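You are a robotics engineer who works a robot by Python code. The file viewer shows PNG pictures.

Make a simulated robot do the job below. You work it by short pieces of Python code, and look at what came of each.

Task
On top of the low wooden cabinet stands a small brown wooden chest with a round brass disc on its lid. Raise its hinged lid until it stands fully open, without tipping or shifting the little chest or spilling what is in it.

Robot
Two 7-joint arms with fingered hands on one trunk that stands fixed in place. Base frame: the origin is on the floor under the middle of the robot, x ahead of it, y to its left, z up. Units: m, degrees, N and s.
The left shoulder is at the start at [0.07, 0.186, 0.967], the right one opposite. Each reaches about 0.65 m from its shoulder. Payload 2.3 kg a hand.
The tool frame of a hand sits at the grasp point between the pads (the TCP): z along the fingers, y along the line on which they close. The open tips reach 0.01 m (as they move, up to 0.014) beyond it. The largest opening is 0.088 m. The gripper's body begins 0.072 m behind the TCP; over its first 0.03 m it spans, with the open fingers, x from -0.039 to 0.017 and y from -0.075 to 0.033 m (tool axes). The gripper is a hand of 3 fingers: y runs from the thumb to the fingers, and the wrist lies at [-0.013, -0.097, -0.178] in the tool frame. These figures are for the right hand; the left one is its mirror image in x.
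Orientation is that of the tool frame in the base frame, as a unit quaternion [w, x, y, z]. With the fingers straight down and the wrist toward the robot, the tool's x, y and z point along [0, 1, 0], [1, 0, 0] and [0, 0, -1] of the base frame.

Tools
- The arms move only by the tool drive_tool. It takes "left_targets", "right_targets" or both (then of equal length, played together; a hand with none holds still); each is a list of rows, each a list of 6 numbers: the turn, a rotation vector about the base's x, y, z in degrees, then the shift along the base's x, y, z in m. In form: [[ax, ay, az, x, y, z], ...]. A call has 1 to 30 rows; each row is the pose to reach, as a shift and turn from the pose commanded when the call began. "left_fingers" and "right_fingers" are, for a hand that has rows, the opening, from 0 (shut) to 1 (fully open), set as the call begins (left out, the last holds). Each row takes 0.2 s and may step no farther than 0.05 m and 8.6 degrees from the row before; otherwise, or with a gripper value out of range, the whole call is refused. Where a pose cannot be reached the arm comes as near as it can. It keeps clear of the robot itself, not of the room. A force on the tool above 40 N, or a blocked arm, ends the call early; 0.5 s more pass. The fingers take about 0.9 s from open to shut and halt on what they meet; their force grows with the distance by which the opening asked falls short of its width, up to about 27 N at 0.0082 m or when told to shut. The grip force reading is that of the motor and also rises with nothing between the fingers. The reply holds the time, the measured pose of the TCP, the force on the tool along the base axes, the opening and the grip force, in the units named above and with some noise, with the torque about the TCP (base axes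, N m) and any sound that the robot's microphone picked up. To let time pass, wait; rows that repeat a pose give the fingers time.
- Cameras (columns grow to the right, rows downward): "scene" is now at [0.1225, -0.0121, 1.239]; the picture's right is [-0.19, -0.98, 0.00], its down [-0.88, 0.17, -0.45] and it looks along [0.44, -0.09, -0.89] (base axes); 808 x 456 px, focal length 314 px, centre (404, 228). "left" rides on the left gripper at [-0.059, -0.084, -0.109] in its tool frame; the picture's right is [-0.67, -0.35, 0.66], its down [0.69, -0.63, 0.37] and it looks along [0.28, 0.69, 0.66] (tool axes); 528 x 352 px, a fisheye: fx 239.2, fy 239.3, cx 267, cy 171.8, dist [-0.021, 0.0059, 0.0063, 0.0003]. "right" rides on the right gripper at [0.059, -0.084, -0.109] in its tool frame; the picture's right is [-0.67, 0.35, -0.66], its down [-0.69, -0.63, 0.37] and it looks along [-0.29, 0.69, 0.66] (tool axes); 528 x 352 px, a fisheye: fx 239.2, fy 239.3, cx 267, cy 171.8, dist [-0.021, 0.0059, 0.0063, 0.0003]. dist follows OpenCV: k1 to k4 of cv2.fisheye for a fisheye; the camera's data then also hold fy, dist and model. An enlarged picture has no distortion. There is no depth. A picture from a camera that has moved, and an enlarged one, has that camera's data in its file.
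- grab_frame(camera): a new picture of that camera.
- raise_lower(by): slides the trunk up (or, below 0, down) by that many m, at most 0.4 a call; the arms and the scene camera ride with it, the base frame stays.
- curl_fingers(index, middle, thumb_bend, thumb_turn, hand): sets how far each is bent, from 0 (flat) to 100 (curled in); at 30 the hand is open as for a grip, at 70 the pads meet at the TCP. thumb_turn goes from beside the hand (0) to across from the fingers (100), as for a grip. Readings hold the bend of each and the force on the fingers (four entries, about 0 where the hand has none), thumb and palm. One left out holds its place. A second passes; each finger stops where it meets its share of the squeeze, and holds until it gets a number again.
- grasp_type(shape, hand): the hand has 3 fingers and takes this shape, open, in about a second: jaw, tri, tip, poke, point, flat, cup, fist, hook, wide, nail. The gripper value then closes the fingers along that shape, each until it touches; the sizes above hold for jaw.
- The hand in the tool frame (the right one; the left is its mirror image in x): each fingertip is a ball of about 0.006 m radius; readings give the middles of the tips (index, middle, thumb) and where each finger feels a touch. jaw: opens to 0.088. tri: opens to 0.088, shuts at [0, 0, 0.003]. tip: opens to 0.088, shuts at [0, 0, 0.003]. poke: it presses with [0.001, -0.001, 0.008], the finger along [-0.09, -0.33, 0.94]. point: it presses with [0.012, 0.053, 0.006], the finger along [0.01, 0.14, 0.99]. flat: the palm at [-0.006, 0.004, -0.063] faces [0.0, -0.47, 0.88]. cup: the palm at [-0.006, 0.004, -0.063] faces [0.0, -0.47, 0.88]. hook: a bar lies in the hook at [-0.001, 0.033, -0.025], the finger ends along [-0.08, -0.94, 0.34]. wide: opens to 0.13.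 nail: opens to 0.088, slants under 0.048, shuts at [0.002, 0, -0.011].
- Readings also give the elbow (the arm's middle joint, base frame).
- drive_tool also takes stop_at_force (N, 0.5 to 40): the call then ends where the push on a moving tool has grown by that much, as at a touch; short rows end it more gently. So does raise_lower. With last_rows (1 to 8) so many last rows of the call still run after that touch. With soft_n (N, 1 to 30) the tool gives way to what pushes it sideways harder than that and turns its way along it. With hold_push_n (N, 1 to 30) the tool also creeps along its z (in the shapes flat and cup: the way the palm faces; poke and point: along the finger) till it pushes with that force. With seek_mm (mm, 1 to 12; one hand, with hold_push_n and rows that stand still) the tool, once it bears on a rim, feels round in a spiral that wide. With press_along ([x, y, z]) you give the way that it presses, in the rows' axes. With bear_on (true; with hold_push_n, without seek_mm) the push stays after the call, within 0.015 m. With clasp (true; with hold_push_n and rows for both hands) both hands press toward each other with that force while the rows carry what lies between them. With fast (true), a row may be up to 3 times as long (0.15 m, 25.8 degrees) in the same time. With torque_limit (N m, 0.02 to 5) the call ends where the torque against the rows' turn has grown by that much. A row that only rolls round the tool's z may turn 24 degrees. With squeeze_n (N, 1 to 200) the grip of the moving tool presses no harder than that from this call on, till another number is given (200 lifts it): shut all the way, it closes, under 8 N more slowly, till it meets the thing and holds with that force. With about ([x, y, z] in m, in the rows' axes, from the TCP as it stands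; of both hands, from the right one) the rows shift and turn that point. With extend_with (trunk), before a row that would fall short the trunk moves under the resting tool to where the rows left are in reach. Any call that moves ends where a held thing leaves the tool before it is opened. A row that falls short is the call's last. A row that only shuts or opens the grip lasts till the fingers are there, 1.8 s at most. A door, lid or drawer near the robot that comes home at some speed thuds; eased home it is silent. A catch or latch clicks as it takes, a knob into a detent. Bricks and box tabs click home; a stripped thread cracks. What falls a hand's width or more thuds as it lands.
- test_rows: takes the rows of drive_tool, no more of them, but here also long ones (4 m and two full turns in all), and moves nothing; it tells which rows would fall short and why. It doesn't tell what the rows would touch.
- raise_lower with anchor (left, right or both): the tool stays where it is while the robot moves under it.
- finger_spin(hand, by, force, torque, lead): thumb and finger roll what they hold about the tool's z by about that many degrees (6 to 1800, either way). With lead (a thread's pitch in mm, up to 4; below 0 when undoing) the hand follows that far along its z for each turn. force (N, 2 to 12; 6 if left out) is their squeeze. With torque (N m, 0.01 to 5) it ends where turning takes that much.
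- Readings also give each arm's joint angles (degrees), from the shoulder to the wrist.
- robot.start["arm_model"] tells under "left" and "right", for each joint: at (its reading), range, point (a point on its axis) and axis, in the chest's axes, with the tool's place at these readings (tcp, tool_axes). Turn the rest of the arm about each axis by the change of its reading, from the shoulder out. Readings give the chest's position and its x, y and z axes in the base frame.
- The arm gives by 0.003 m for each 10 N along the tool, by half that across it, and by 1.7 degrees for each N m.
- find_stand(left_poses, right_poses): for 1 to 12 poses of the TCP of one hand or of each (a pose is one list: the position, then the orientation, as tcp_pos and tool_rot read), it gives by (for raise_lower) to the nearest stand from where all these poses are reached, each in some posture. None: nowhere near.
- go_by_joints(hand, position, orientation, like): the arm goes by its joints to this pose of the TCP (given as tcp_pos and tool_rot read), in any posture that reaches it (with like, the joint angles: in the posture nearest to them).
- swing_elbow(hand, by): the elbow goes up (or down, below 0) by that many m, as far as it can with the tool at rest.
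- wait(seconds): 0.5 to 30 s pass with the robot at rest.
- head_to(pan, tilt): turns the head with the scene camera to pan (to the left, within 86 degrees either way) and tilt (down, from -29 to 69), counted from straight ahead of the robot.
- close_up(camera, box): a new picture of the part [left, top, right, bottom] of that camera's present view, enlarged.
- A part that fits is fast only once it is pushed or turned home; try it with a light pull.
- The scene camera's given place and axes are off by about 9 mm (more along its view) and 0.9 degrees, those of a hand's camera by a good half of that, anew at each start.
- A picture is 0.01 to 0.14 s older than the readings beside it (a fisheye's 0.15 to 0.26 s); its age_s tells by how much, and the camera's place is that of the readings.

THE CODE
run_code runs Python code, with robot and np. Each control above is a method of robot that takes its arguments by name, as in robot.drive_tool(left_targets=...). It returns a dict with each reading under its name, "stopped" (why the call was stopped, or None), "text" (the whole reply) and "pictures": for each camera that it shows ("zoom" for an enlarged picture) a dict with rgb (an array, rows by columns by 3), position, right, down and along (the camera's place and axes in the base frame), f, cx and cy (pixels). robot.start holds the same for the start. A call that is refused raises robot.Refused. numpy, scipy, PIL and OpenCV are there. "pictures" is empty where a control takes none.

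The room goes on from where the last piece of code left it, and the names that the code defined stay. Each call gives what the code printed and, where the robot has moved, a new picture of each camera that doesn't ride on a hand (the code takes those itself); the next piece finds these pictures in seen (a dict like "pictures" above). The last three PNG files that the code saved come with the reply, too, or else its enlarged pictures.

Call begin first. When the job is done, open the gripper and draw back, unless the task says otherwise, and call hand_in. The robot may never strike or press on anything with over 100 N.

Request:
begin()

```text
The code runs in /workdir/runs/start0.
time: 0.0
left_tcp_pos: [0.4115, 0.1947, 0.9949]
left_tool_rot: [0.001, 0.706, 0.708, 0.001]
left_wrist_force: [-1.1, 0.6, -0.9]
left_torque: [0.01, 0.05, -0.03]
left_finger_gap: 0.0873
left_gripper_force: 0.1
left_shape: jaw
left_bend: [30.0, 30.0, 30.0, 97.0]
left_finger forces: [0.0, 0.1, 0.0, 0.0, 0.1, 0.0]
left_fingertips: [[-0.0049, 0.0489, 0.0015], [0.0093, 0.0501, 0.0024], [-0.0008, -0.0505, 0.0023]]
left_joint angles: [162.6, 42.1, 44.8, 100.2, 113.4, 67.9, -136.8]
left_elbow: [0.1397, 0.3258, 1.131]
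right_tcp_pos: [0.4313, -0.1419, 0.9616]
right_tool_rot: [-0.001, 0.706, 0.708, 0.0]
right_wrist_force: [0.1, 0.2, -0.2]
right_torque: [-0.03, 0.0, 0.03]
right_finger_gap: 0.0875
right_gripper_force: 0.0
right_shape: jaw
right_bend: [30.0, 30.0, 30.0, 97.0]
right_finger forces: [0.1, 0.0, 0.0, 0.0, 0.0, 0.0]
right_fingertips: [[0.0052, 0.0484, 0.0018], [-0.0086, 0.0507, 0.0029], [0.0003, -0.0506, 0.0013]]
right_joint angles: [165.5, 19.8, 27.1, 101.6, -50.2, -45.0, 43.5]
right_elbow: [0.146, -0.253, 1.1745]
trunk travel left (down, up): [-0.525, 0.315]
chest position: [0.0029, 0.0009, 0.9668]
chest axes: [[1.0, 0.0004, -0.0038], [-0.0004, 1.0, -0.0006], [0.0038, 0.0006, 1.0]]
head pan, tilt: [-10.8, 63.0]
at 0 s; pictures: scene
```

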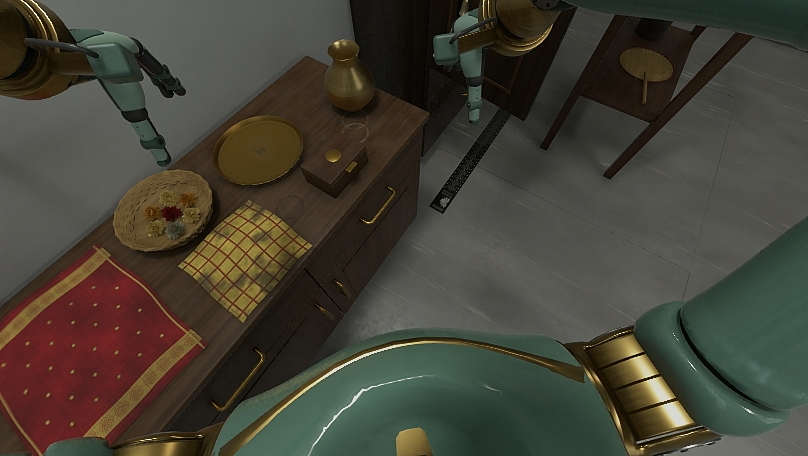

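```python
from PIL import Image
import json
print(robot.start.keys())
print(robot.start['arm_model'])
s=robot.start['pictures']['scene']
print({k:v for k,v in s.items() if k!='rgb'})
z=robot.close_up(camera='scene',box=[280,115,400,215])
zz=z['pictures']['zoom']
print({k:v for k,v in zz.items() if k!='rgb'}, zz['rgb'].shape)
Image.fromarray(zz['rgb']).save('z.png')
for c in ['left','right']:
    p=robot.grab_frame(camera=c)['pictures'][c]
    print({k:v for k,v in p.items() if k!='rgb'})
    Image.fromarray(p['rgb']).save(c+'.png')
```

```text
dict_keys(['stopped', 'text', 'time', 'left_tcp_pos', 'left_tool_rot', 'left_wrist_force', 'left_torque', 'left_finger_gap', 'left_gripper_force', 'left_shape', 'left_bend', 'left_finger forces', 'left_fingertips', 'left_joint angles', 'left_elbow', 'right_tcp_pos', 'right_tool_rot', 'right_wrist_force', 'right_torque', 'right_finger_gap', 'right_gripper_force', 'right_shape', 'right_bend', 'right_finger forces', 'right_fingertips', 'right_joint angles', 'right_elbow', 'trunk travel left (down, up)', 'chest position', 'chest axes', 'head pan, tilt', 'pictures', 'arm_model'])
{'left': {'at': [162.56, 42.13, 44.78, 100.24, 113.38, 67.88, -136.8], 'range': [[-66.0, 170.0], [-23.0, 147.0], [-147.0, 147.0], [2.0, 144.0], [-164.0, 164.0], [-115.0, 115.0], [-172.0, 172.0]], 'point': [[0.0663, 0.1316, 0.0001], [0.0663, 0.1854, 0.0001], [0.0814, 0.2314, 0.0487], [0.1354, 0.3267, 0.1678], [0.1954, 0.297, 0.1924], [0.3054, 0.206, 0.2083], [0.3389, 0.2061, 0.1646]], 'axis': [[0.0, -1.0, -0.0006], [-0.9552, -0.0002, 0.296], [-0.2196, -0.6704, -0.7088], [0.5318, 0.5269, -0.663], [-0.7659, 0.6333, -0.111], [0.5428, 0.7293, 0.4165], [-0.6077, -0.0012, 0.7942]], 'slides': [False, False, False, False, False, False, False], 'tcp': [0.4036, 0.1935, 0.0312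], 'tool_axes': [[-0.0012, 1.0, 0.0006], [1.0, 0.0012, 0.0074], [0.0074, 0.0006, -1.0]]}, 'right': {'at': [165.53, 19.81, 27.13, 101.58, -50.22, -45.02, 43.52], 'range': [[-66.0, 170.0], [-23.0, 147.0], [-147.0, 147.0], [2.0, 144.0], [-164.0, 164.0], [-115.0, 115.0], [-172.0, 172.0]], 'point': [[0.0663, -0.1328, -0.0001], [0.0663, -0.1865, -0.0001], [0.0822, -0.2098, 0.0624], [0.14, -0.2543, 0.2069], [0.2059, -0.227, 0.2102], [0.3259, -0.1568, 0.1742], [0.3593, -0.1567, 0.1304]], 'axis': [[0.0, -1.0, -0.0006], [0.9692, 0.0002, -0.2461], [0.2316, -0.3395, 0.9117], [-0.3678, 0.837, 0.4051], [0.8358, 0.4885, -0.2506], [0.5486, -0.725, 0.4164], [0.6062, 0.0019, -0.7953]], 'slides': [False, False, False, False, False, False, False], 'tcp': [0.4238, -0.1438, -0.0031], 'tool_axes': [[-0.0013, 1.0, 0.0014], [1.0, 0.0013, 0.0055], [0.0055, 0.0014, -1.0]]}}
{'position': array([ 0.1225, -0.0121,  1.239 ]), 'right': array([-0.1878, -0.9822,  0.0013]), 'down': array([-0.877 ,  0.1671, -0.4504]), 'along': array([ 0.4422, -0.0857, -0.8928]), 'f': 314.3, 'cx': 404.0, 'cy': 228.0, 'age_s': 0.021}
{'position': array([ 0.1225, -0.0121,  1.239 ]), 'right': array([-0.1878, -0.9822,  0.0013]), 'down': array([-0.877 ,  0.1671, -0.4504]), 'along': array([ 0.4422, -0.0857, -0.8928]), 'f': 1433.0, 'cx': 695.8, 'cy': 515.3, 'age_s': 0.021} (456, 808, 3)
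{'position': array([0.3275, 0.1361, 1.1034]), 'right': array([-0.3484, -0.6697, -0.6558]), 'down': array([-0.6308,  0.685 , -0.3645]), 'along': array([ 0.6934,  0.2867, -0.6611]), 'f': 239.2, 'cx': 267.0, 'cy': 171.8, 'fy': 239.3, 'dist': array([-0.021 ,  0.0059,  0.0063,  0.0003]), 'model': 'fisheye', 'age_s': 0.189}
{'position': array([ 0.3467, -0.085 ,  1.0705]), 'right': array([ 0.3505, -0.6694,  0.6551]), 'down': array([-0.6294, -0.6863, -0.3644]), 'along': array([ 0.6935, -0.2845, -0.6619]), 'f': 239.2, 'cx': 267.0, 'cy': 171.8, 'fy': 239.3, 'dist': array([-0.021 ,  0.0059,  0.0063,  0.0003]), 'model': 'fisheye', 'age_s': 0.214}
at 0 s; pictures: z.png, left.png, right.png
```

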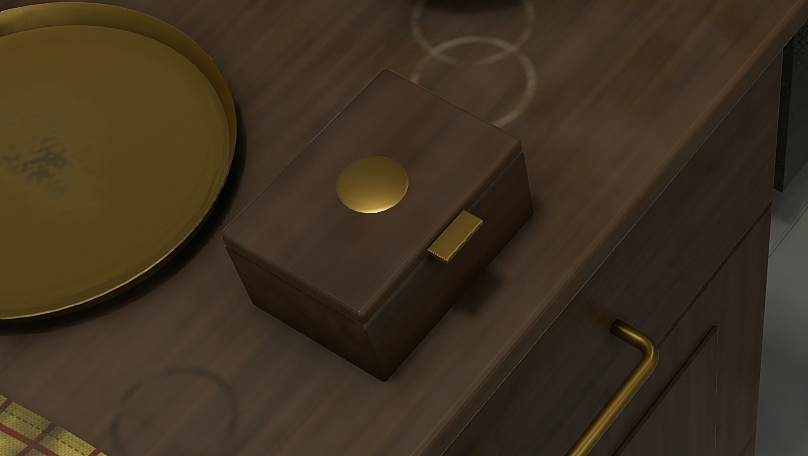

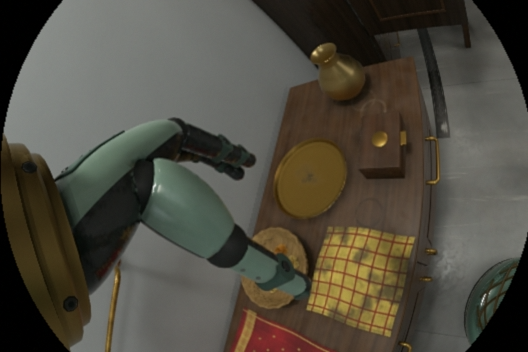

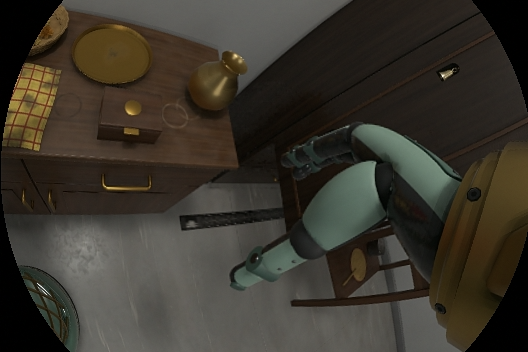

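```python
def meta(p): return {k:(np.round(v,4).tolist() if isinstance(v,np.ndarray) else v) for k,v in p.items() if k!='rgb'}
Z0=zz
ZL=robot.close_up(camera='left',box=[340,100,430,190])['pictures']['zoom']
ZR=robot.close_up(camera='right',box=[85,70,180,155])['pictures']['zoom']
print(meta(ZL),ZL['rgb'].shape);print(meta(ZR),ZR['rgb'].shape)
def save(p,name,sc=1,gam=0.7):
    a=p['rgb'] if isinstance(p,dict) else p
    a=(255*(a/255.)**gam).astype(np.uint8)
    im=Image.fromarray(a)
    if sc!=1: im=im.resize((int(im.width*sc),int(im.height*sc)),Image.BICUBIC)
    im.save(name)
save(Z0,'z0.png',2);save(ZL,'zl.png',2);save(ZR,'zr.png',2)
```

```text
{'position': [0.3275, 0.1361, 1.1034], 'right': [-0.3484, -0.6697, -0.6558], 'down': [-0.6308, 0.685, -0.3645], 'along': [0.6934, 0.2867, -0.6611], 'f': 980.8, 'cx': -310.3, 'cy': 403.4, 'age_s': 0.189} (528, 528, 3)
{'position': [0.3467, -0.085, 1.0705], 'right': [0.3505, -0.6694, 0.6551], 'down': [-0.6294, -0.6863, -0.3644], 'along': [0.6935, -0.2845, -0.6619], 'f': 783.4, 'cx': 827.4, 'cy': 524.2, 'age_s': 0.214} (528, 528, 3)
at 0 s; pictures: z0.png, zl.png, zr.png
```

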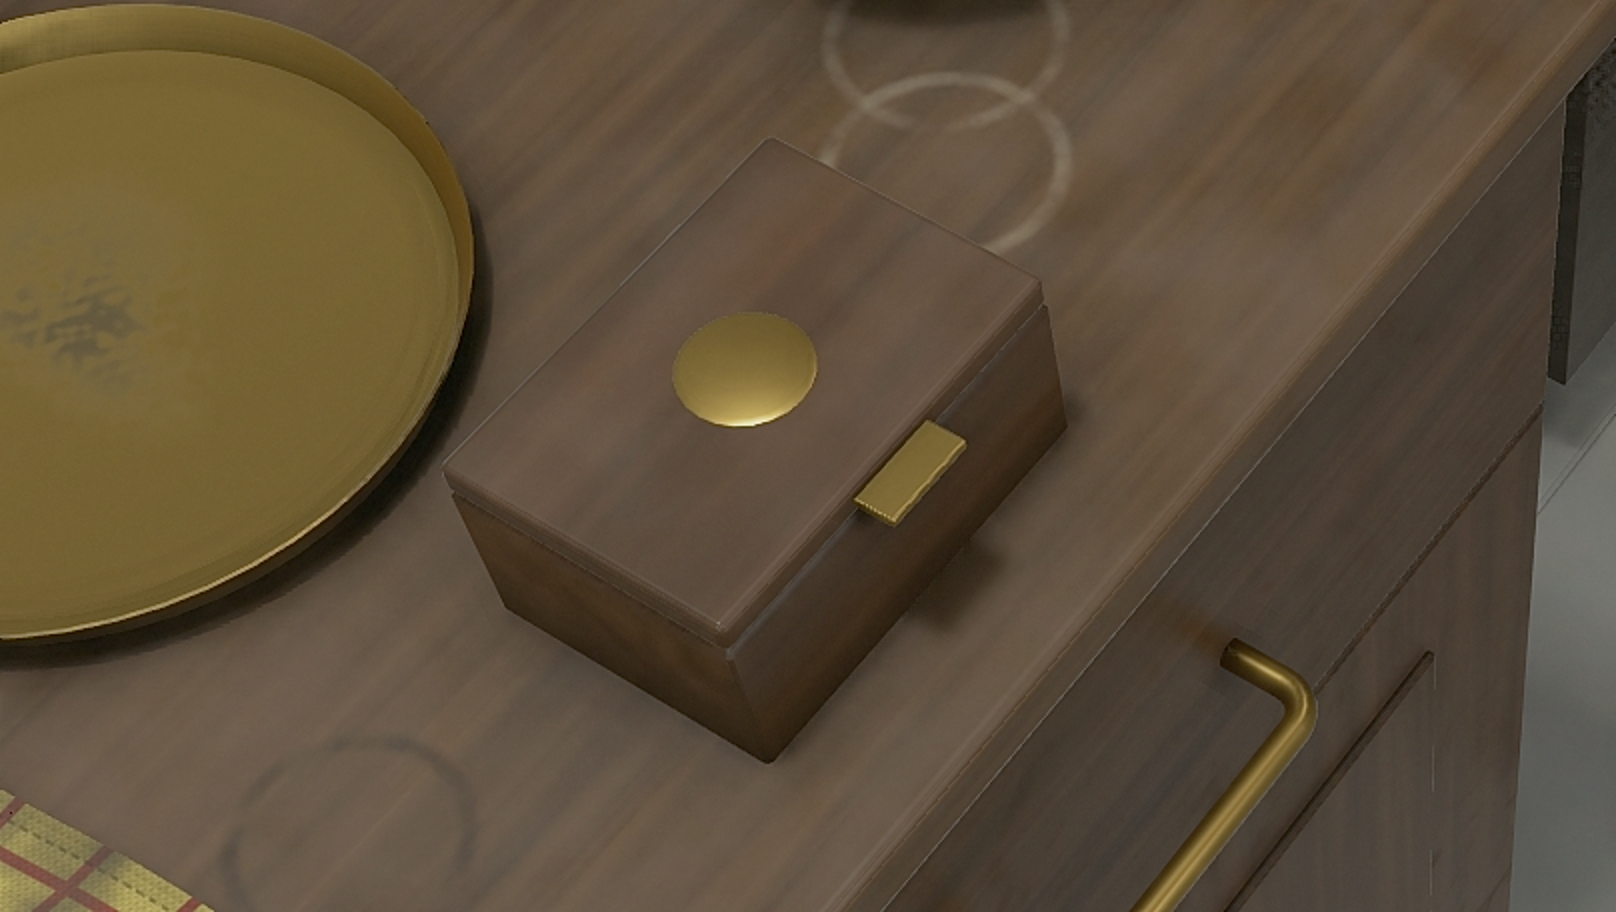

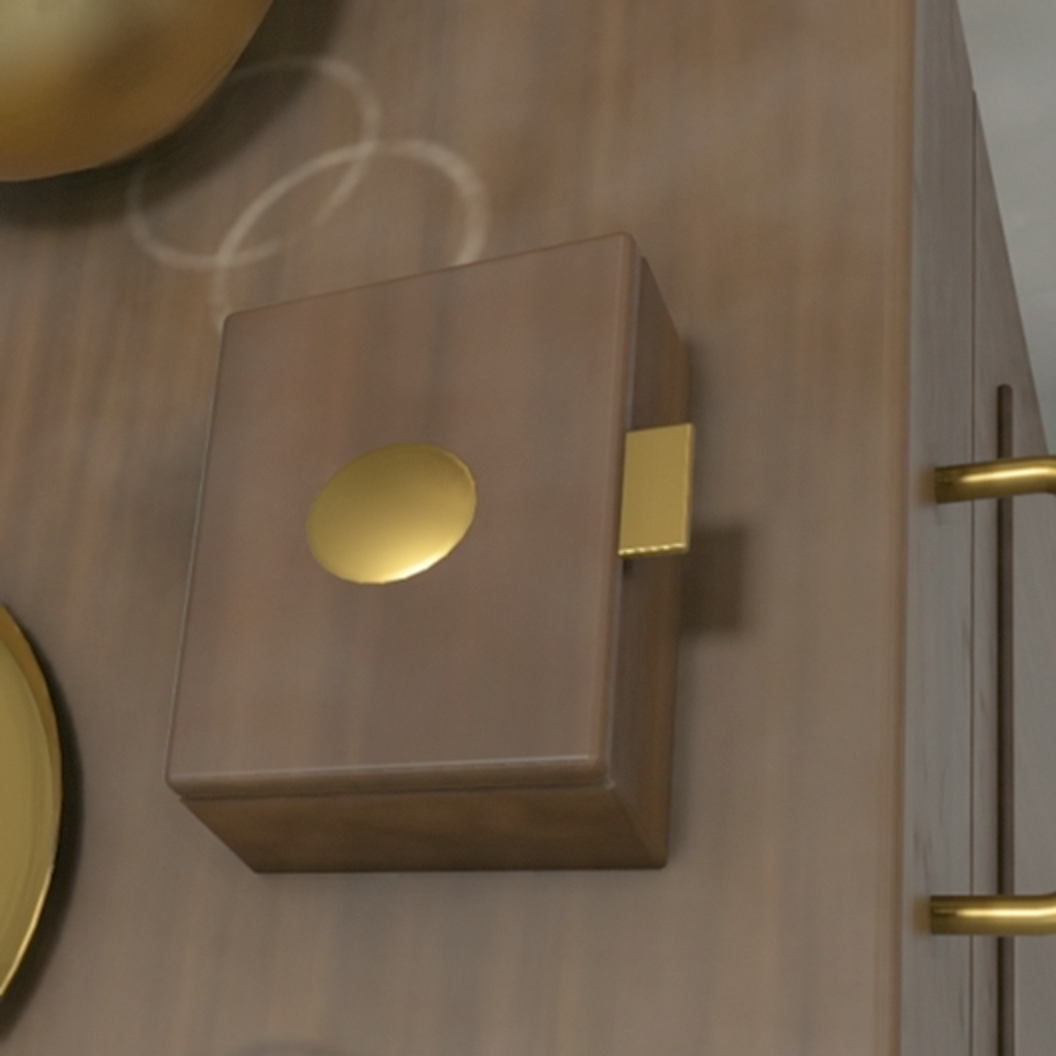

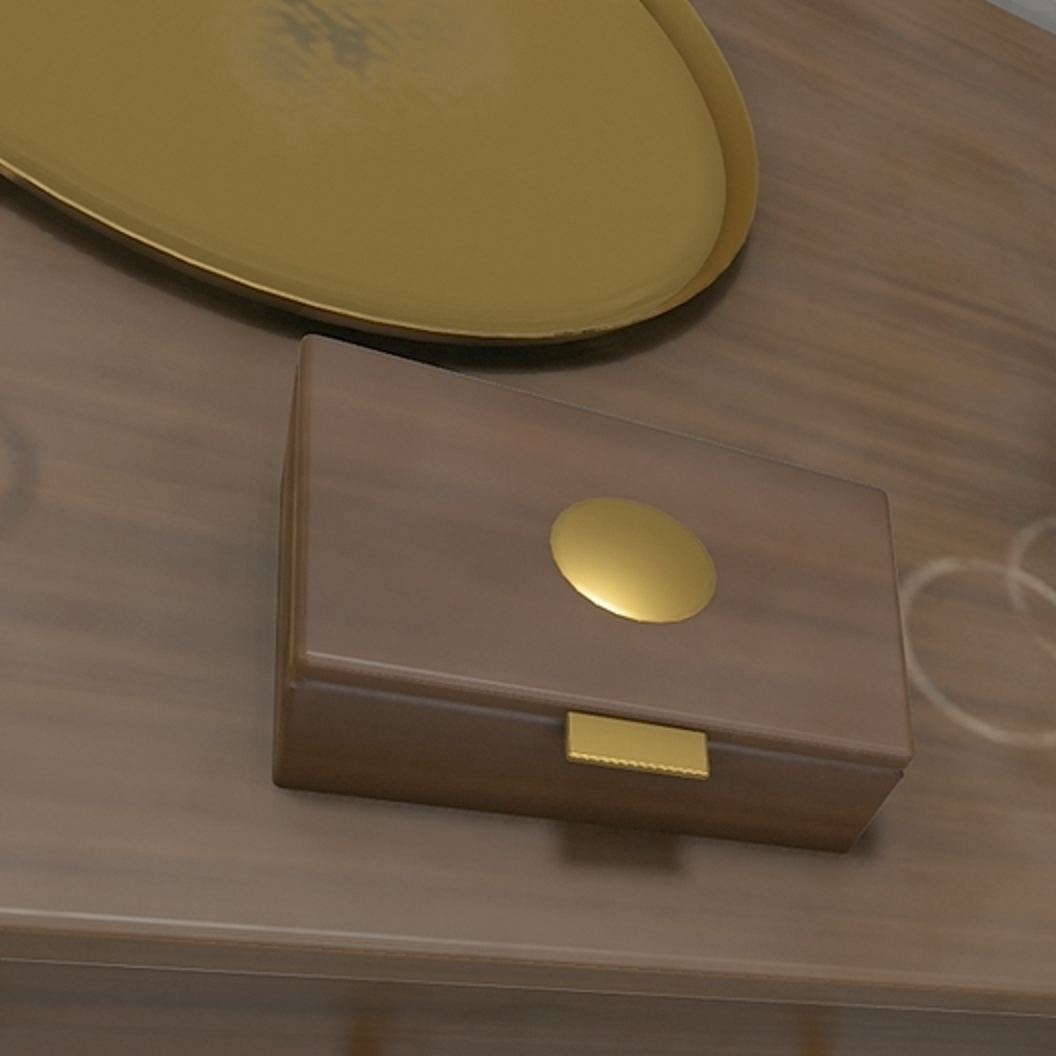

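```python
def ray(p,u,v):
    d=np.array(p['along'])+np.array(p['right'])*(u-p['cx'])/p['f']+np.array(p['down'])*(v-p['cy'])/p['f']
    return np.array(p['position']),d/np.linalg.norm(d)
def tri(rays):
    A=np.zeros((3,3));b=np.zeros(3)
    for o,d in rays:
        M=np.eye(3)-np.outer(d,d);A+=M;b+=M@o
    x=np.linalg.solve(A,b)
    return x,[round(float(np.linalg.norm(np.cross(x-o,d))),4) for o,d in rays]
def proj(p,X):
    d=np.array(X)-p['position']
    return np.array([p['cx']+p['f']*d@p['right']/(d@p['along']),p['cy']+p['f']*d@p['down']/(d@p['along'])])
def onz(p,u,v,z):
    o,d=ray(p,u,v);return o+d*(z-o[2])/d[2]
obs={'BL':[(444,466),(166,778),(304,335)],'BR':[(771,138),(228,314),(886,490)],'FR':[(1040,281),(632,234),(911,753)],'FL':[(720,626),(598,757),(305,654)],
'bFL':[(768,764),(666,867),(274,784)],'bBL':[(506,607),(256,872),None],'bFR':[(1067,426),None,(848,852)],
'tOL':[(893,519),(688,547),(567,755)],'tOR':[(966,439),(693,424),(709,773)],'tIL':[(855,498),(619,551),(568,712)],'tIR':[(929,420),(626,432),(707,732)],'disc':[(745,369),(391,513),(633,560)]}
P={}
for k,o in obs.items():
    rs=[ray(p,uv[0]/2,uv[1]/2) for p,uv in zip([Z0,ZL,ZR],o) if uv]
    P[k],e=tri(rs);print(k,P[k].round(4),e, tri(rs[1:])[0].round(4) if len(rs)==3 else '')
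```

```text
BL [0.594  0.1366 0.6772] [0.0049, 0.0056, 0.0038] [0.5949 0.1397 0.6747]
BR [0.6847 0.0462 0.6774] [0.0028, 0.0057, 0.0043] [0.6846 0.0475 0.6765]
FR [ 0.6208 -0.0158  0.6794] [0.0036, 0.0069, 0.0043] [ 0.6207 -0.0145  0.6775]
FL [0.5322 0.0737 0.6784] [0.0047, 0.007, 0.0043] [0.5326 0.0763 0.6751]
bFL [0.5301 0.0744 0.6199] [0.0055, 0.0076, 0.0042] [0.5308 0.0774 0.6147]
bBL [0.5947 0.1376 0.6125] [0.0056, 0.0056] 
bFR [ 0.6189 -0.0185  0.6299] [0.0015, 0.0015] 
tOL [0.5569 0.03   0.6751] [0.0049, 0.0072, 0.0037] [0.5573 0.0321 0.6711]
tOR [0.5782 0.0094 0.6747] [0.0044, 0.0072, 0.0041] [0.5784 0.0111 0.6716]
tIL [0.5663 0.0383 0.6741] [0.0045, 0.0066, 0.0036] [0.5666 0.0404 0.6709]
tIR [0.5873 0.0177 0.6737] [0.0041, 0.0067, 0.0042] [0.5873 0.0195 0.6714]
disc [0.6082 0.0604 0.678 ] [0.004, 0.0063, 0.0038] [0.6085 0.0624 0.6757]
at 0 s; pictures: none, as the robot has not moved
```

```python
from scipy.spatial.transform import Rotation as Rot
from scipy.optimize import least_squares
AM=robot.start['arm_model']
def q2R(q): return Rot.from_quat([q[1],q[2],q[3],q[0]]).as_matrix()
def R2q(R):
    q=Rot.from_matrix(R).as_quat();return [float(q[3]),float(q[0]),float(q[1]),float(q[2])]
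def rv(ax,deg): 
    ax=np.array(ax,float);return Rot.from_rotvec(ax/np.linalg.norm(ax)*np.radians(deg)).as_matrix()
def fk(hand,q,cp,full=False):
    m=AM[hand];R=np.eye(3);t=np.zeros(3);pts=[]
    for i in range(7):
        p=np.array(m['point'][i]);Ri=rv(m['axis'][i],q[i]-m['at'][i])
        pts.append(R@p+t+cp)
        t=R@(p-Ri@p)+t;R=R@Ri
    X=R@np.array(m['tcp'])+t+cp;T=R@np.array(m['tool_axes']).T
    return (X,T,np.array(pts)) if full else (X,T)
cp0=np.array(robot.start['chest position'])
for hnd in ['left','right']:
    print(fk(hnd,robot.start[hnd+'_joint angles'],cp0),robot.start[hnd+'_tcp_pos'])
def ik(hand,X,T,cp,q0,w=0.002):
    rg=np.array(AM[hand]['range']);q0=np.clip(q0,rg[:,0]+3.1,rg[:,1]-3.1)
    def f(q):
        x,t=fk(hand,q,cp)
        return np.r_[(x-X)*100,Rot.from_matrix(t@T.T).as_rotvec()*20,(q-q0)*w*0.1]
    r=least_squares(f,q0,bounds=(rg[:,0]+3,rg[:,1]-3),max_nfev=60)
    return r.x,np.linalg.norm(r.fun[:3])/100,np.degrees(np.linalg.norm(r.fun[3:6])/20)
h=np.array([.704,-.710,0]);h/=np.linalg.norm(h);up=np.array([0,0,1.]);n=np.cross(up,h)
H=np.array([.639,.091,.669])
def arc(th,r=0.098,e=0.003): return H+rv(-h,th)@(-n*r+up*e)
# option C: left hand, closing along the hinge
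for dz in [0,-0.1,-0.2]:
  for lean in [0,20,40]:
    q=np.array(robot.start['left_joint angles']);out=[]
    for th in [0,55,110]:
        T=np.c_[n,h,-up]; T=rv(-n,lean)@T
        T=rv(h,30*(1-th/110))@T
        q,e,a=ik('left',arc(th),T,cp0+[0,0,dz],q);out.append((round(e,3),round(a,1),round(q[3])))
    print(dz,lean,T[:,2].round(2),out,q.round())
```

```text
(array([0.40650299, 0.19432096, 0.99842017]), array([[-1.36691667e-03,  9.99993348e-01,  8.22408297e-03],
       [ 9.99999802e-01,  1.36663497e-03,  5.75411794e-04],
       [ 5.73053724e-04,  8.22414746e-03, -9.99993577e-01]])) [0.4115, 0.1947, 0.9949]
(array([ 0.42664971, -0.14296189,  0.96335153]), array([[-0.0013415 ,  1.00000454,  0.00458974],
       [ 1.00000014,  0.00134345,  0.00125319],
       [ 0.00125417,  0.0045896 , -1.00000479]])) [0.4313, -0.1419, 0.9616]
0 0 [ 0.  0. -1.] [(np.float64(0.0), np.float64(0.0), 42), (np.float64(0.018), np.float64(7.5), 52), (np.float64(0.057), np.float64(23.1), 50)] [  94.   16.   60.   50.   90.   23. -169.]
0 20 [ 0.24 -0.24 -0.94] [(np.float64(0.0), np.float64(0.0), 59), (np.float64(0.0), np.float64(0.0), 49), (np.float64(0.039), np.float64(8.5), 12)] [ 85.   7.  30.  12.  30. -37. -81.]
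0 40 [ 0.45 -0.46 -0.77] [(np.float64(0.0), np.float64(0.0), 50), (np.float64(0.0), np.float64(0.0), 50), (np.float64(0.034), np.float64(7.1), 12)] [  79.   10.   31.   12. -116.   40.   70.]
-0.1 0 [ 0.  0. -1.] [(np.float64(0.0), np.float64(0.0), 58), (np.float64(0.022), np.float64(9.9), 59), (np.float64(0.058), np.float64(25.0), 54)] [ 103.   19.   69.   54.   90.   35. -169.]
-0.1 20 [ 0.24 -0.24 -0.94] [(np.float64(0.0), np.float64(0.0), 77), (np.float64(0.009), np.float64(4.8), 68), (np.float64(0.043), np.float64(19.8), 59)] [ 100.   25.   67.   59.   90.   15. -169.]
-0.1 40 [ 0.45 -0.46 -0.77] [(np.float64(0.0), np.float64(0.0), 77), (np.float64(0.0), np.float64(0.0), 65), (np.float64(0.022), np.float64(5.0), 12)] [ 88.  13.  63.  12.  16. -42. -89.]
-0.2 0 [ 0.  0. -1.] [(np.float64(0.003), np.float64(1.4), 60), (np.float64(0.033), np.float64(14.3), 60), (np.float64(0.068), np.float64(28.2), 53)] [ 111.   20.   78.   53.   90.   46. -169.]
-0.2 20 [ 0.24 -0.24 -0.94] [(np.float64(0.0), np.float64(0.0), 80), (np.float64(0.017), np.float64(8.8), 69), (np.float64(0.049), np.float64(22.3), 59)] [ 108.   26.   78.   59.   90.   29. -169.]
-0.2 40 [ 0.45 -0.46 -0.77] [(np.float64(0.0), np.float64(0.0), 86), (np.float64(0.0), np.float64(0.0), 63), (np.float64(0.023), np.float64(5.6), 12)] [101.  12.  44.  12.  26. -45. -76.]
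at 0 s; pictures: none, as the robot has not moved
```

```python
def Thand(phi,al):
    u=rv(-h,phi)@(-n);w=rv(-h,phi)@up
    z=-u*np.cos(np.radians(al))+h*np.sin(np.radians(al));y=w
    return np.c_[np.cross(y,z),y,z]
for q0 in [[162.6,42.1,44.8,100.2,113.4,67.9,-136.8],[90,20,40,70,-60,-40,40],[60,20,20,70,0,-30,0]]:
 for dz in [-0.05,-0.15]:
  for al in [30,45]:
    q=np.array(q0,float);out=[]
    for th,phi in [(0,40),(55,60),(110,80)]:
        q,e,a=ik('left',arc(th),Thand(phi,al),cp0+[0,0,dz],q);out.append((round(float(e),3),round(float(a),1),q.round().astype(int).tolist()))
    print(dz,al,out)
z1=robot.close_up(camera='scene',box=[60,10,230,180])['pictures']['zoom'];save(z1,'a.png',1.5)
z2=robot.close_up(camera='left',box=[150,100,350,320])['pictures']['zoom'];save(z2,'b.png',1.5)
z3=robot.close_up(camera='scene',box=[410,0,540,130])['pictures']['zoom'];save(z3,'c.png',1.5)
```

```text
-0.05 30 [(0.0, 0.0, [65, -20, 46, 31, 9, 78, -32]), (0.0, 0.0, [91, 1, 63, 63, 26, 73, -43]), (0.004, 0.7, [87, -5, 77, 12, 62, 42, -90])]
-0.05 45 [(0.0, 0.0, [65, -7, 54, 46, -14, 79, -20]), (0.0, 0.0, [85, 11, 67, 74, 6, 70, -29]), (0.0, 0.0, [87, 12, 75, 43, 39, 36, -55])]
-0.15 30 [(0.0, 0.0, [99, -19, 34, 66, 38, 85, -25]), (0.0, 0.0, [110, 1, 59, 68, 45, 72, -49]), (0.007, 1.5, [101, -5, 70, 12, 79, 50, -100])]
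-0.15 45 [(0.0, 0.0, [94, -5, 42, 76, 10, 88, -17]), (0.0, 0.0, [110, 10, 55, 82, 28, 67, -28]), (0.0, 0.0, [104, 12, 66, 45, 63, 40, -67])]
-0.05 30 [(0.003, 0.7, [70, -20, 36, 37, -161, -79, 152]), (0.0, 0.0, [96, -2, 52, 63, -146, -70, 143]), (0.004, 0.7, [89, -6, 56, 12, -99, -39, 91])]
-0.05 45 [(0.006, 3.4, [71, -20, 23, 39, -161, -76, 169]), (0.0, 0.0, [98, 2, 42, 74, -159, -66, 169]), (0.0, 0.0, [96, 8, 47, 43, -127, -28, 139])]
-0.15 30 [(0.0, 0.0, [100, -20, 32, 66, -140, -84, 156]), (0.0, 0.0, [116, -4, 47, 68, -126, -65, 137]), (0.007, 1.5, [103, -7, 43, 12, -74, -47, 80])]
-0.15 45 [(0.001, 0.5, [98, -11, 34, 76, -161, -86, 169]), (0.0, 0.0, [116, 5, 46, 82, -147, -63, 159]), (0.0, 0.0, [108, 10, 54, 45, -108, -35, 116])]
-0.05 30 [(0.0, 0.0, [64, -19, 50, 31, 5, 78, -34]), (0.0, 0.0, [89, 2, 67, 63, 23, 74, -45]), (0.004, 0.7, [87, -5, 79, 12, 59, 42, -90])]
-0.05 45 [(0.0, 0.0, [67, -9, 46, 46, -7, 80, -16]), (0.0, 0.0, [90, 9, 59, 74, 10, 69, -24]), (0.0, 0.0, [89, 12, 69, 43, 42, 34, -52])]
-0.15 30 [(0.0, 0.0, [94, -13, 45, 66, 25, 89, -33]), (0.0, 0.0, [107, 3, 64, 68, 41, 74, -51]), (0.007, 1.5, [100, -5, 79, 12, 70, 51, -100])]
-0.15 45 [(0.0, 0.0, [94, -5, 42, 76, 10, 88, -17]), (0.0, 0.0, [110, 10, 56, 82, 28, 67, -29]), (0.0, 0.0, [104, 12, 66, 45, 63, 40, -67])]
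at 0 s; pictures: a.png, b.png, c.png
```

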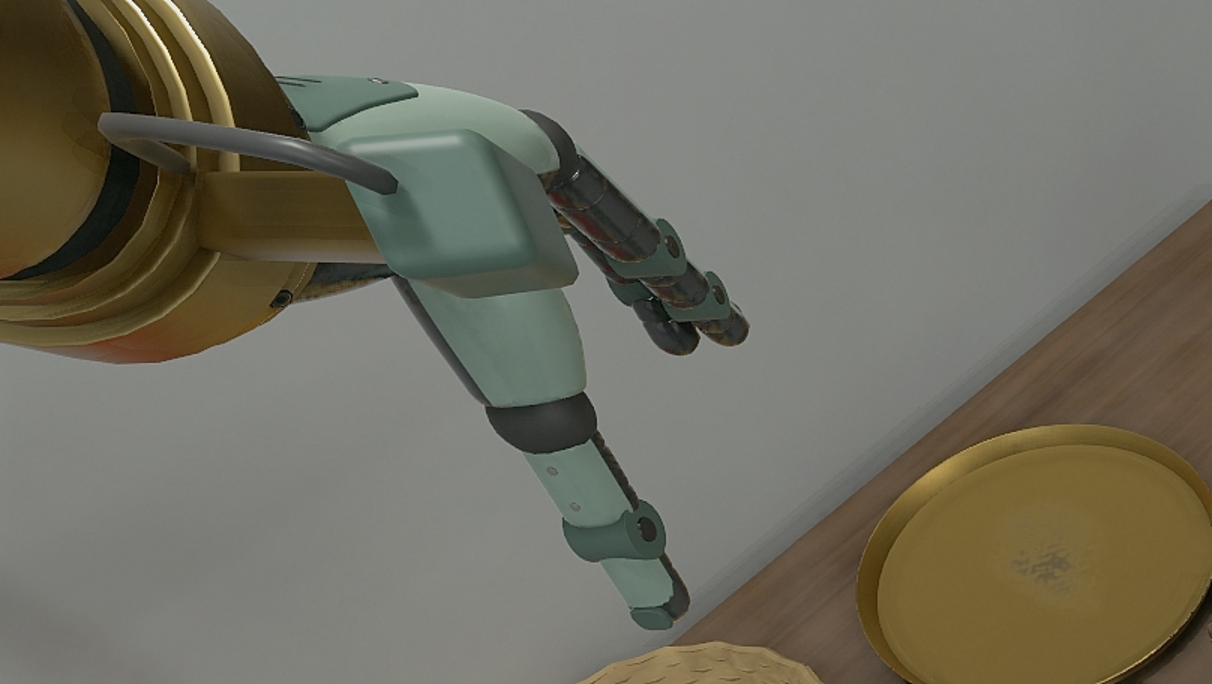

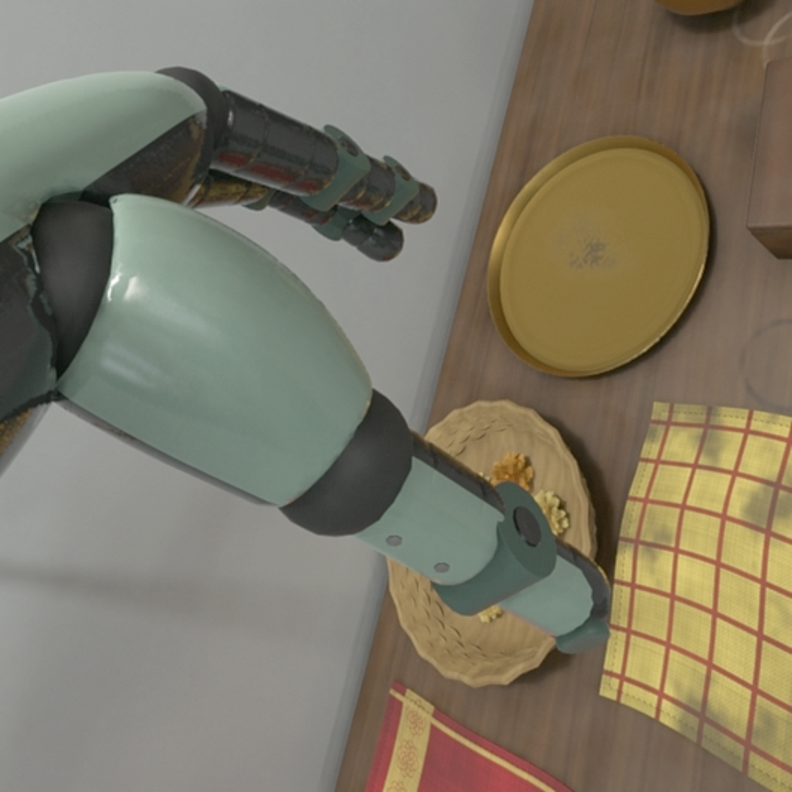

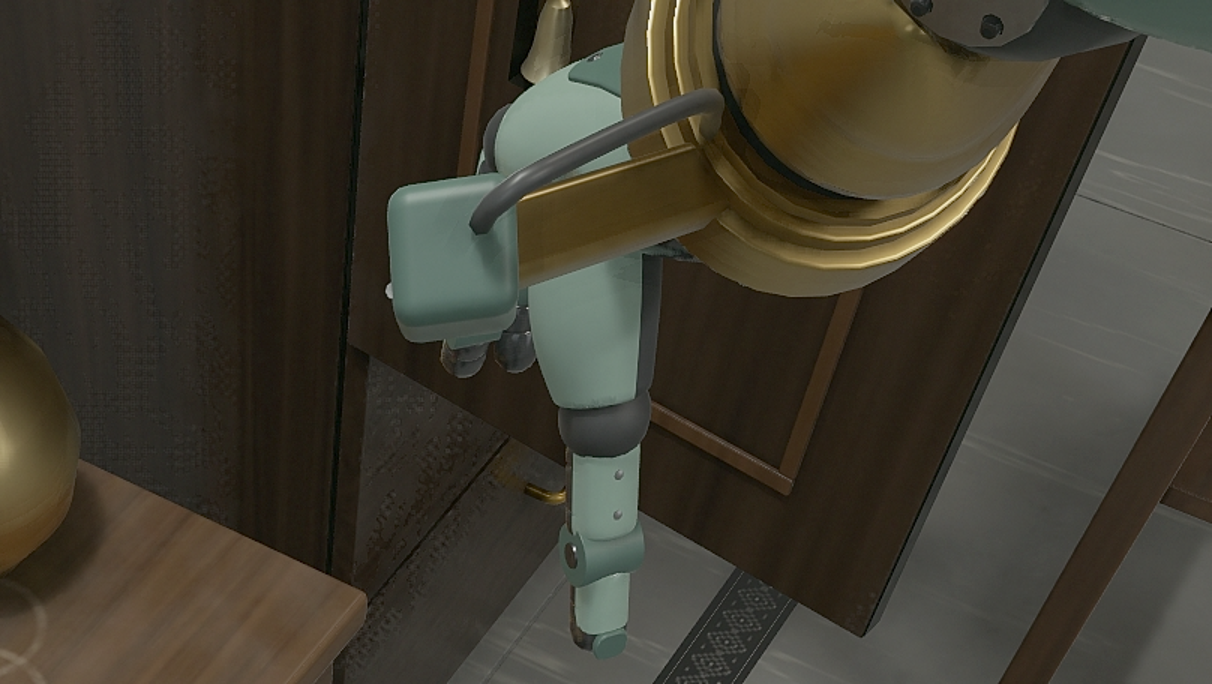

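```python
last=robot.raise_lower(by=-0.12)
print(last['text'])
for g in [0.5,0.3,0.2]:
    last=robot.drive_tool(left_targets=[[0,0,0,0,0,0]]*4,left_fingers=g)
    print(g,last['left_finger_gap'],last['left_bend'],last['left_fingertips'])
z2=robot.close_up(camera='left',box=[150,80,370,300])['pictures']['zoom'];save(z2,'b.png',1.5)
z1=robot.close_up(camera='scene',box=[60,10,230,180])['pictures']['zoom'];save(z1,'a.png',1.5)
```

```text
time: 2.0
left_tcp_pos: [0.4119, 0.1942, 0.8762]
left_tool_rot: [0.001, 0.706, 0.708, 0.001]
left_wrist_force: [0.8, 0.3, 0.5]
left_torque: [-0.04, -0.01, -0.03]
left_finger_gap: 0.0873
left_gripper_force: 0.0
left_shape: jaw
left_bend: [30.0, 30.0, 30.0, 97.0]
left_finger forces: [0.0, 0.0, 0.1, 0.0, 0.1, 0.0]
left_fingertips: [[-0.0049, 0.0489, 0.0015], [0.0093, 0.0501, 0.0024], [-0.0008, -0.0505, 0.0023]]
left_joint angles: [162.5, 42.0, 44.8, 100.0, 113.5, 68.0, -136.9]
left_elbow: [0.1396, 0.3293, 1.0147]
right_tcp_pos: [0.4311, -0.1425, 0.841]
right_tool_rot: [-0.001, 0.706, 0.708, 0.0]
right_wrist_force: [0.6, -0.6, 0.7]
right_torque: [0.0, 0.01, -0.01]
right_finger_gap: 0.0876
right_gripper_force: 0.1
right_shape: jaw
right_bend: [30.0, 30.0, 30.0, 97.0]
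right_finger forces: [0.0, 0.1, 0.0, 0.0, 0.0, 0.0]
right_fingertips: [[0.0052, 0.0484, 0.0018], [-0.0086, 0.0507, 0.0029], [0.0003, -0.0506, 0.0013]]
right_joint angles: [165.4, 19.7, 27.2, 101.3, -50.1, -45.1, 43.4]
right_elbow: [0.1441, -0.2533, 1.0548]
trunk travel left (down, up): [-0.405, 0.435]
chest position: [0.0035, 0.0003, 0.8469]
chest axes: [[1.0, 0.0, -0.0036], [0.0, 1.0, -0.0005], [0.0036, 0.0005, 1.0]]
head pan, tilt: [-10.8, 63.0]
0.5 0.0439 [50.0, 50.0, 50.0, 100.0] [[-0.0041, 0.0275, 0.0031], [0.0095, 0.0276, 0.0036], [0.0001, -0.029, 0.003]]
0.3 0.0277 [58.0, 58.0, 57.0, 100.0] [[-0.005, 0.0184, 0.0028], [0.0089, 0.0187, 0.0028], [0.0, -0.02, 0.0015]]
0.2 0.0173 [62.0, 61.0, 63.0, 100.0] [[-0.0048, 0.0152, 0.0028], [0.0086, 0.0157, 0.0035], [-0.0001, -0.0151, 0.003]]
at 8 s; pictures: scene, b.png, a.png
```

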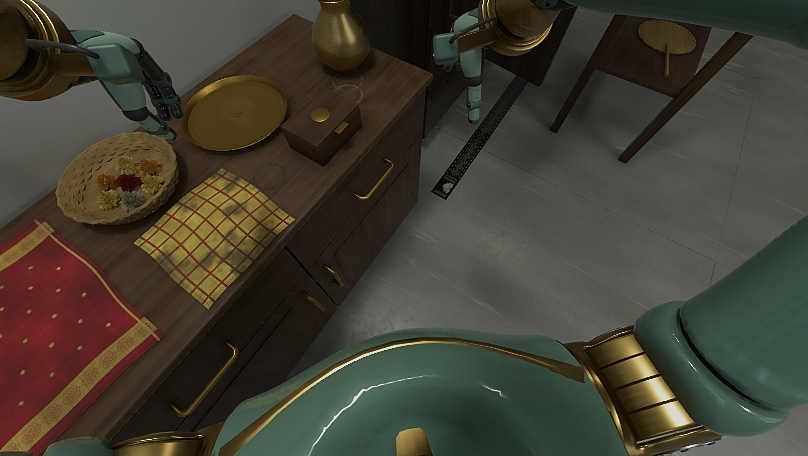

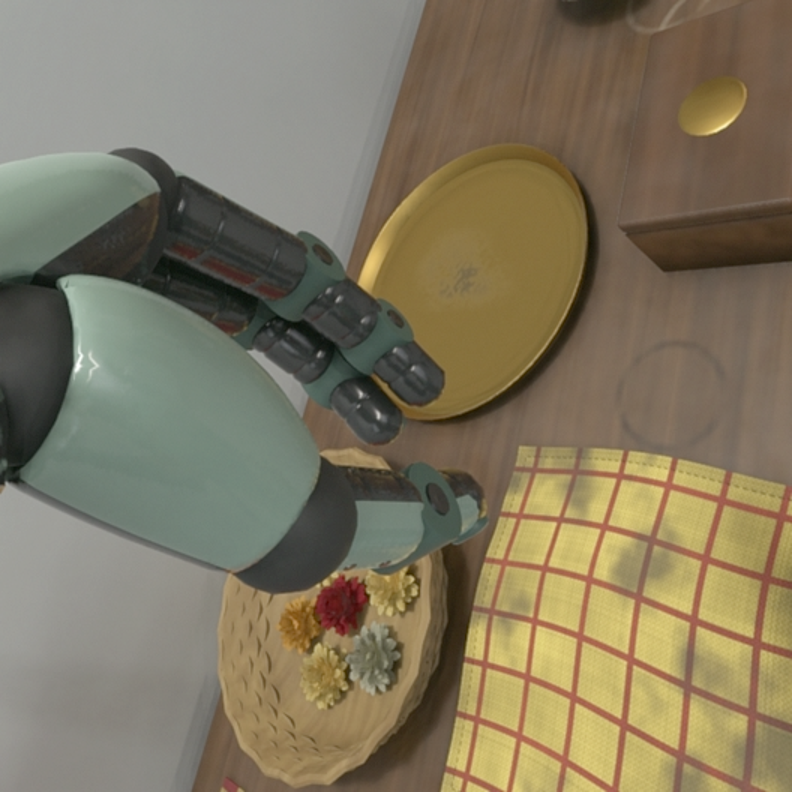

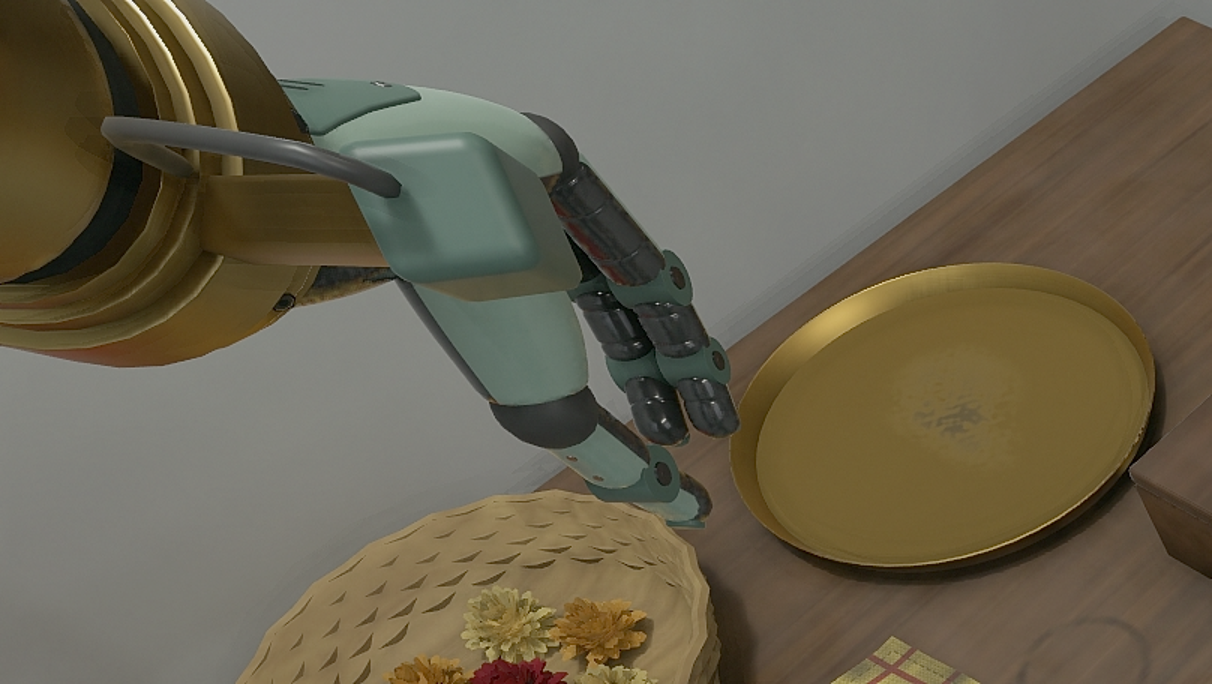

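```python
def pose(hand,r=None):
    r=r or last
    return np.array(r[hand+'_tcp_pos']),q2R(r[hand+'_tool_rot'])
CMD={k:pose(k) for k in ['left','right']}
def mkrows(hand,way,ds=0.02,da=5):
    X0,T0=CMD[hand];rows=[];Xp,Tp=X0,T0
    for X,T in way:
        r=Rot.from_matrix(T@Tp.T).as_rotvec()
        k=int(max(1,np.ceil(np.linalg.norm(X-Xp)/ds-1e-6),np.ceil(np.degrees(np.linalg.norm(r))/da-1e-6)))
        for i in range(1,k+1):
            Ti=Rot.from_rotvec(r*i/k).as_matrix()@Tp
            rows.append(list(map(float,np.r_[np.degrees(Rot.from_matrix(Ti@T0.T).as_rotvec()),Xp+(X-Xp)*i/k-X0])))
        Xp,Tp=X,T
    return rows
def rep(hand):
    X,T=pose(hand)
    print('stopped',last['stopped'],'pos',X.round(4),'err',(X-CMD[hand][0]).round(4),np.degrees(Rot.from_matrix(T@CMD[hand][1].T).as_rotvec()).round(1),'F',last[hand+'_wrist_force'],'ff',last[hand+'_finger forces'],'gap',last[hand+'_finger_gap'],'q',last[hand+'_joint angles'],'elb',last[hand+'_elbow'],'chest',last['chest position'])
def go(hand,way,ds=0.02,da=5,g=None,**kw):
    global last
    rows=mkrows(hand,way,ds,da);a={hand+'_targets':rows}
    if g is not None:a[hand+'_fingers']=g
    last=robot.drive_tool(**a,**kw)
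    CMD[hand]=(np.array(way[-1][0]),way[-1][1]) if not last['stopped'] else pose(hand)
    rep(hand)
    extra=[l for l in last['text'].split('\n') if not l.startswith(('left_','right_','chest','trunk','head','time'))]
    if extra:print(extra)
tab=(P['tOL']+P['tOR']+P['tIL']+P['tIR'])/4
T0=Thand(45,45);Xpre=tab+[0,0,0.12]-n*0.02
print(T0.round(2),Xpre)
rows=mkrows('left',[(Xpre,T0)],0.02,4);print(len(rows))
print(robot.test_rows(left_targets=rows)['text'])
cp=np.array(last['chest position']);q=np.array(last['left_joint angles'])
for r in rows[::2]+rows[-1:]:
    q,e,a=ik('left',CMD['left'][0]+r[3:],Rot.from_rotvec(np.radians(r[:3])).as_matrix()@CMD['left'][1],cp,q)
    pts=fk('left',q,cp,True)[2]
    print(q.round(),round(e,3),pts[3].round(2),pts[5].round(2))
```

```text
[[-0.14  0.5   0.85]
 [ 0.85  0.5  -0.15]
 [-0.5   0.71 -0.5 ]] [0.55794339 0.00977945 0.79439886]
17
every row is in reach
left fingertips at the last pose, as now bent (base frame): [[0.568, 0.013, 0.807], [0.567, 0.025, 0.8], [0.552, 0.002, 0.784]]
[ 161.   41.   44.  103.  110.   63. -130.] 0.0 [0.14 0.32 1.02] [0.31 0.2  1.04]
[ 160.   39.   43.  109.  100.   54. -115.] 0.0 [0.15 0.32 1.02] [0.31 0.18 1.02]
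[158.  35.  42. 113.  86.  49. -96.] 0.0 [0.16 0.3  1.02] [0.31 0.16 0.99]
[152.  31.  44. 116.  69.  51. -75.] 0.0 [0.18 0.29 1.02] [0.31 0.13 0.96]
[146.  26.  46. 117.  55.  56. -57.] 0.0 [0.2  0.27 1.02] [0.31 0.11 0.93]
[139.  20.  48. 115.  44.  64. -43.] 0.0 [0.23 0.25 1.  ] [0.32 0.08 0.9 ]
[131.  13.  48. 110.  36.  72. -32.] 0.0 [0.25 0.22 0.99] [0.33 0.06 0.87]
[124.   5.  48. 102.  31.  79. -25.] 0.0 [0.27 0.19 0.96] [0.34 0.03 0.84]
[115.  -3.  48.  90.  26.  85. -21.] 0.0 [0.28 0.16 0.93] [ 0.36 -0.    0.81]
[115.  -3.  48.  90.  26.  85. -21.] 0.0 [0.28 0.16 0.93] [ 0.36 -0.    0.81]
at 8 s; pictures: scene
```

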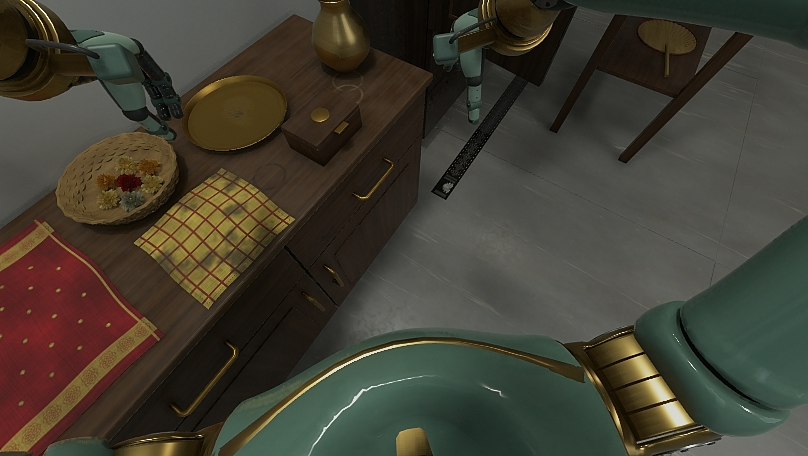

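```python
go('right',[(CMD['right'][0]+[0.02,-0.11,0],CMD['right'][1])])
go('left',[(Xpre,T0)],0.02,4)
last=robot.wait(seconds=0.5)
def zoom_at(cam,X,half,sc=2,name=None):
    p=robot.grab_frame(camera=cam)['pictures'][cam]
    d=np.array(X)-p['position'];c=np.array([d@p['right'],d@p['down'],d@p['along']])
    if cam=='scene': uv=proj(p,X)
    else:
        r=np.hypot(c[0],c[1]);t=np.arctan2(r,c[2]);k=p['dist'];td=t*(1+k[0]*t**2+k[1]*t**4+k[2]*t**6+k[3]*t**8)
        uv=np.array([p['cx'],p['cy']])+p['f']*td*c[:2]/r
    Hh,W=p['rgb'].shape[:2]
    box=[int(max(0,uv[0]-half)),int(max(0,uv[1]-half)),int(min(W,uv[0]+half)),int(min(Hh,uv[1]+half))]
    z=robot.close_up(camera=cam,box=box)['pictures']['zoom'];z['tcp']={k:pose(k) for k in ['left','right']}
    if name:save(z,name,sc)
    return z,p
ZL2,pl=zoom_at('left',P['disc']-n*0.02,85,2,'a.png')
ZR2,pr=zoom_at('right',P['disc']-n*0.02,60,2,'b.png')
save(np.hstack([pl['rgb'],pr['rgb']]),'c.png',1.3)
```

```text
stopped None pos [ 0.4488 -0.2521  0.8413] err [-0.0025  0.0006  0.0007] [0. 0. 0.] F [0.6, 0.6, 0.0] ff [0.0, 0.1, 0.0, 0.0, 0.0, 0.0] gap 0.0876 q [164.3, 35.7, 19.4, 92.4, -52.1, -49.1, 22.7] elb [0.1435, -0.3131, 1.0222] chest [0.0023, -0.0005, 0.8474]
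["right joints allow a turn about the tool's z of: [110.0, -70.0]"]
stopped None pos [0.5564 0.0116 0.7962] err [-0.0015  0.0018  0.0018] [ 0.3  0.  -0. ] F [-0.1, 0.5, -0.2] ff [0.0, 0.0, 0.0, 0.0, 0.0, 0.1] gap 0.0173 q [116.7, -2.2, 47.8, 92.7, 26.8, 85.3, -20.4] elb [0.2793, 0.1612, 0.9365] chest [0.0045, -0.0009, 0.8473]
["left joints allow a turn about the tool's z of: [160.0, -290.0]"]
at 15 s; pictures: scene, a.png, b.png, c.png
```

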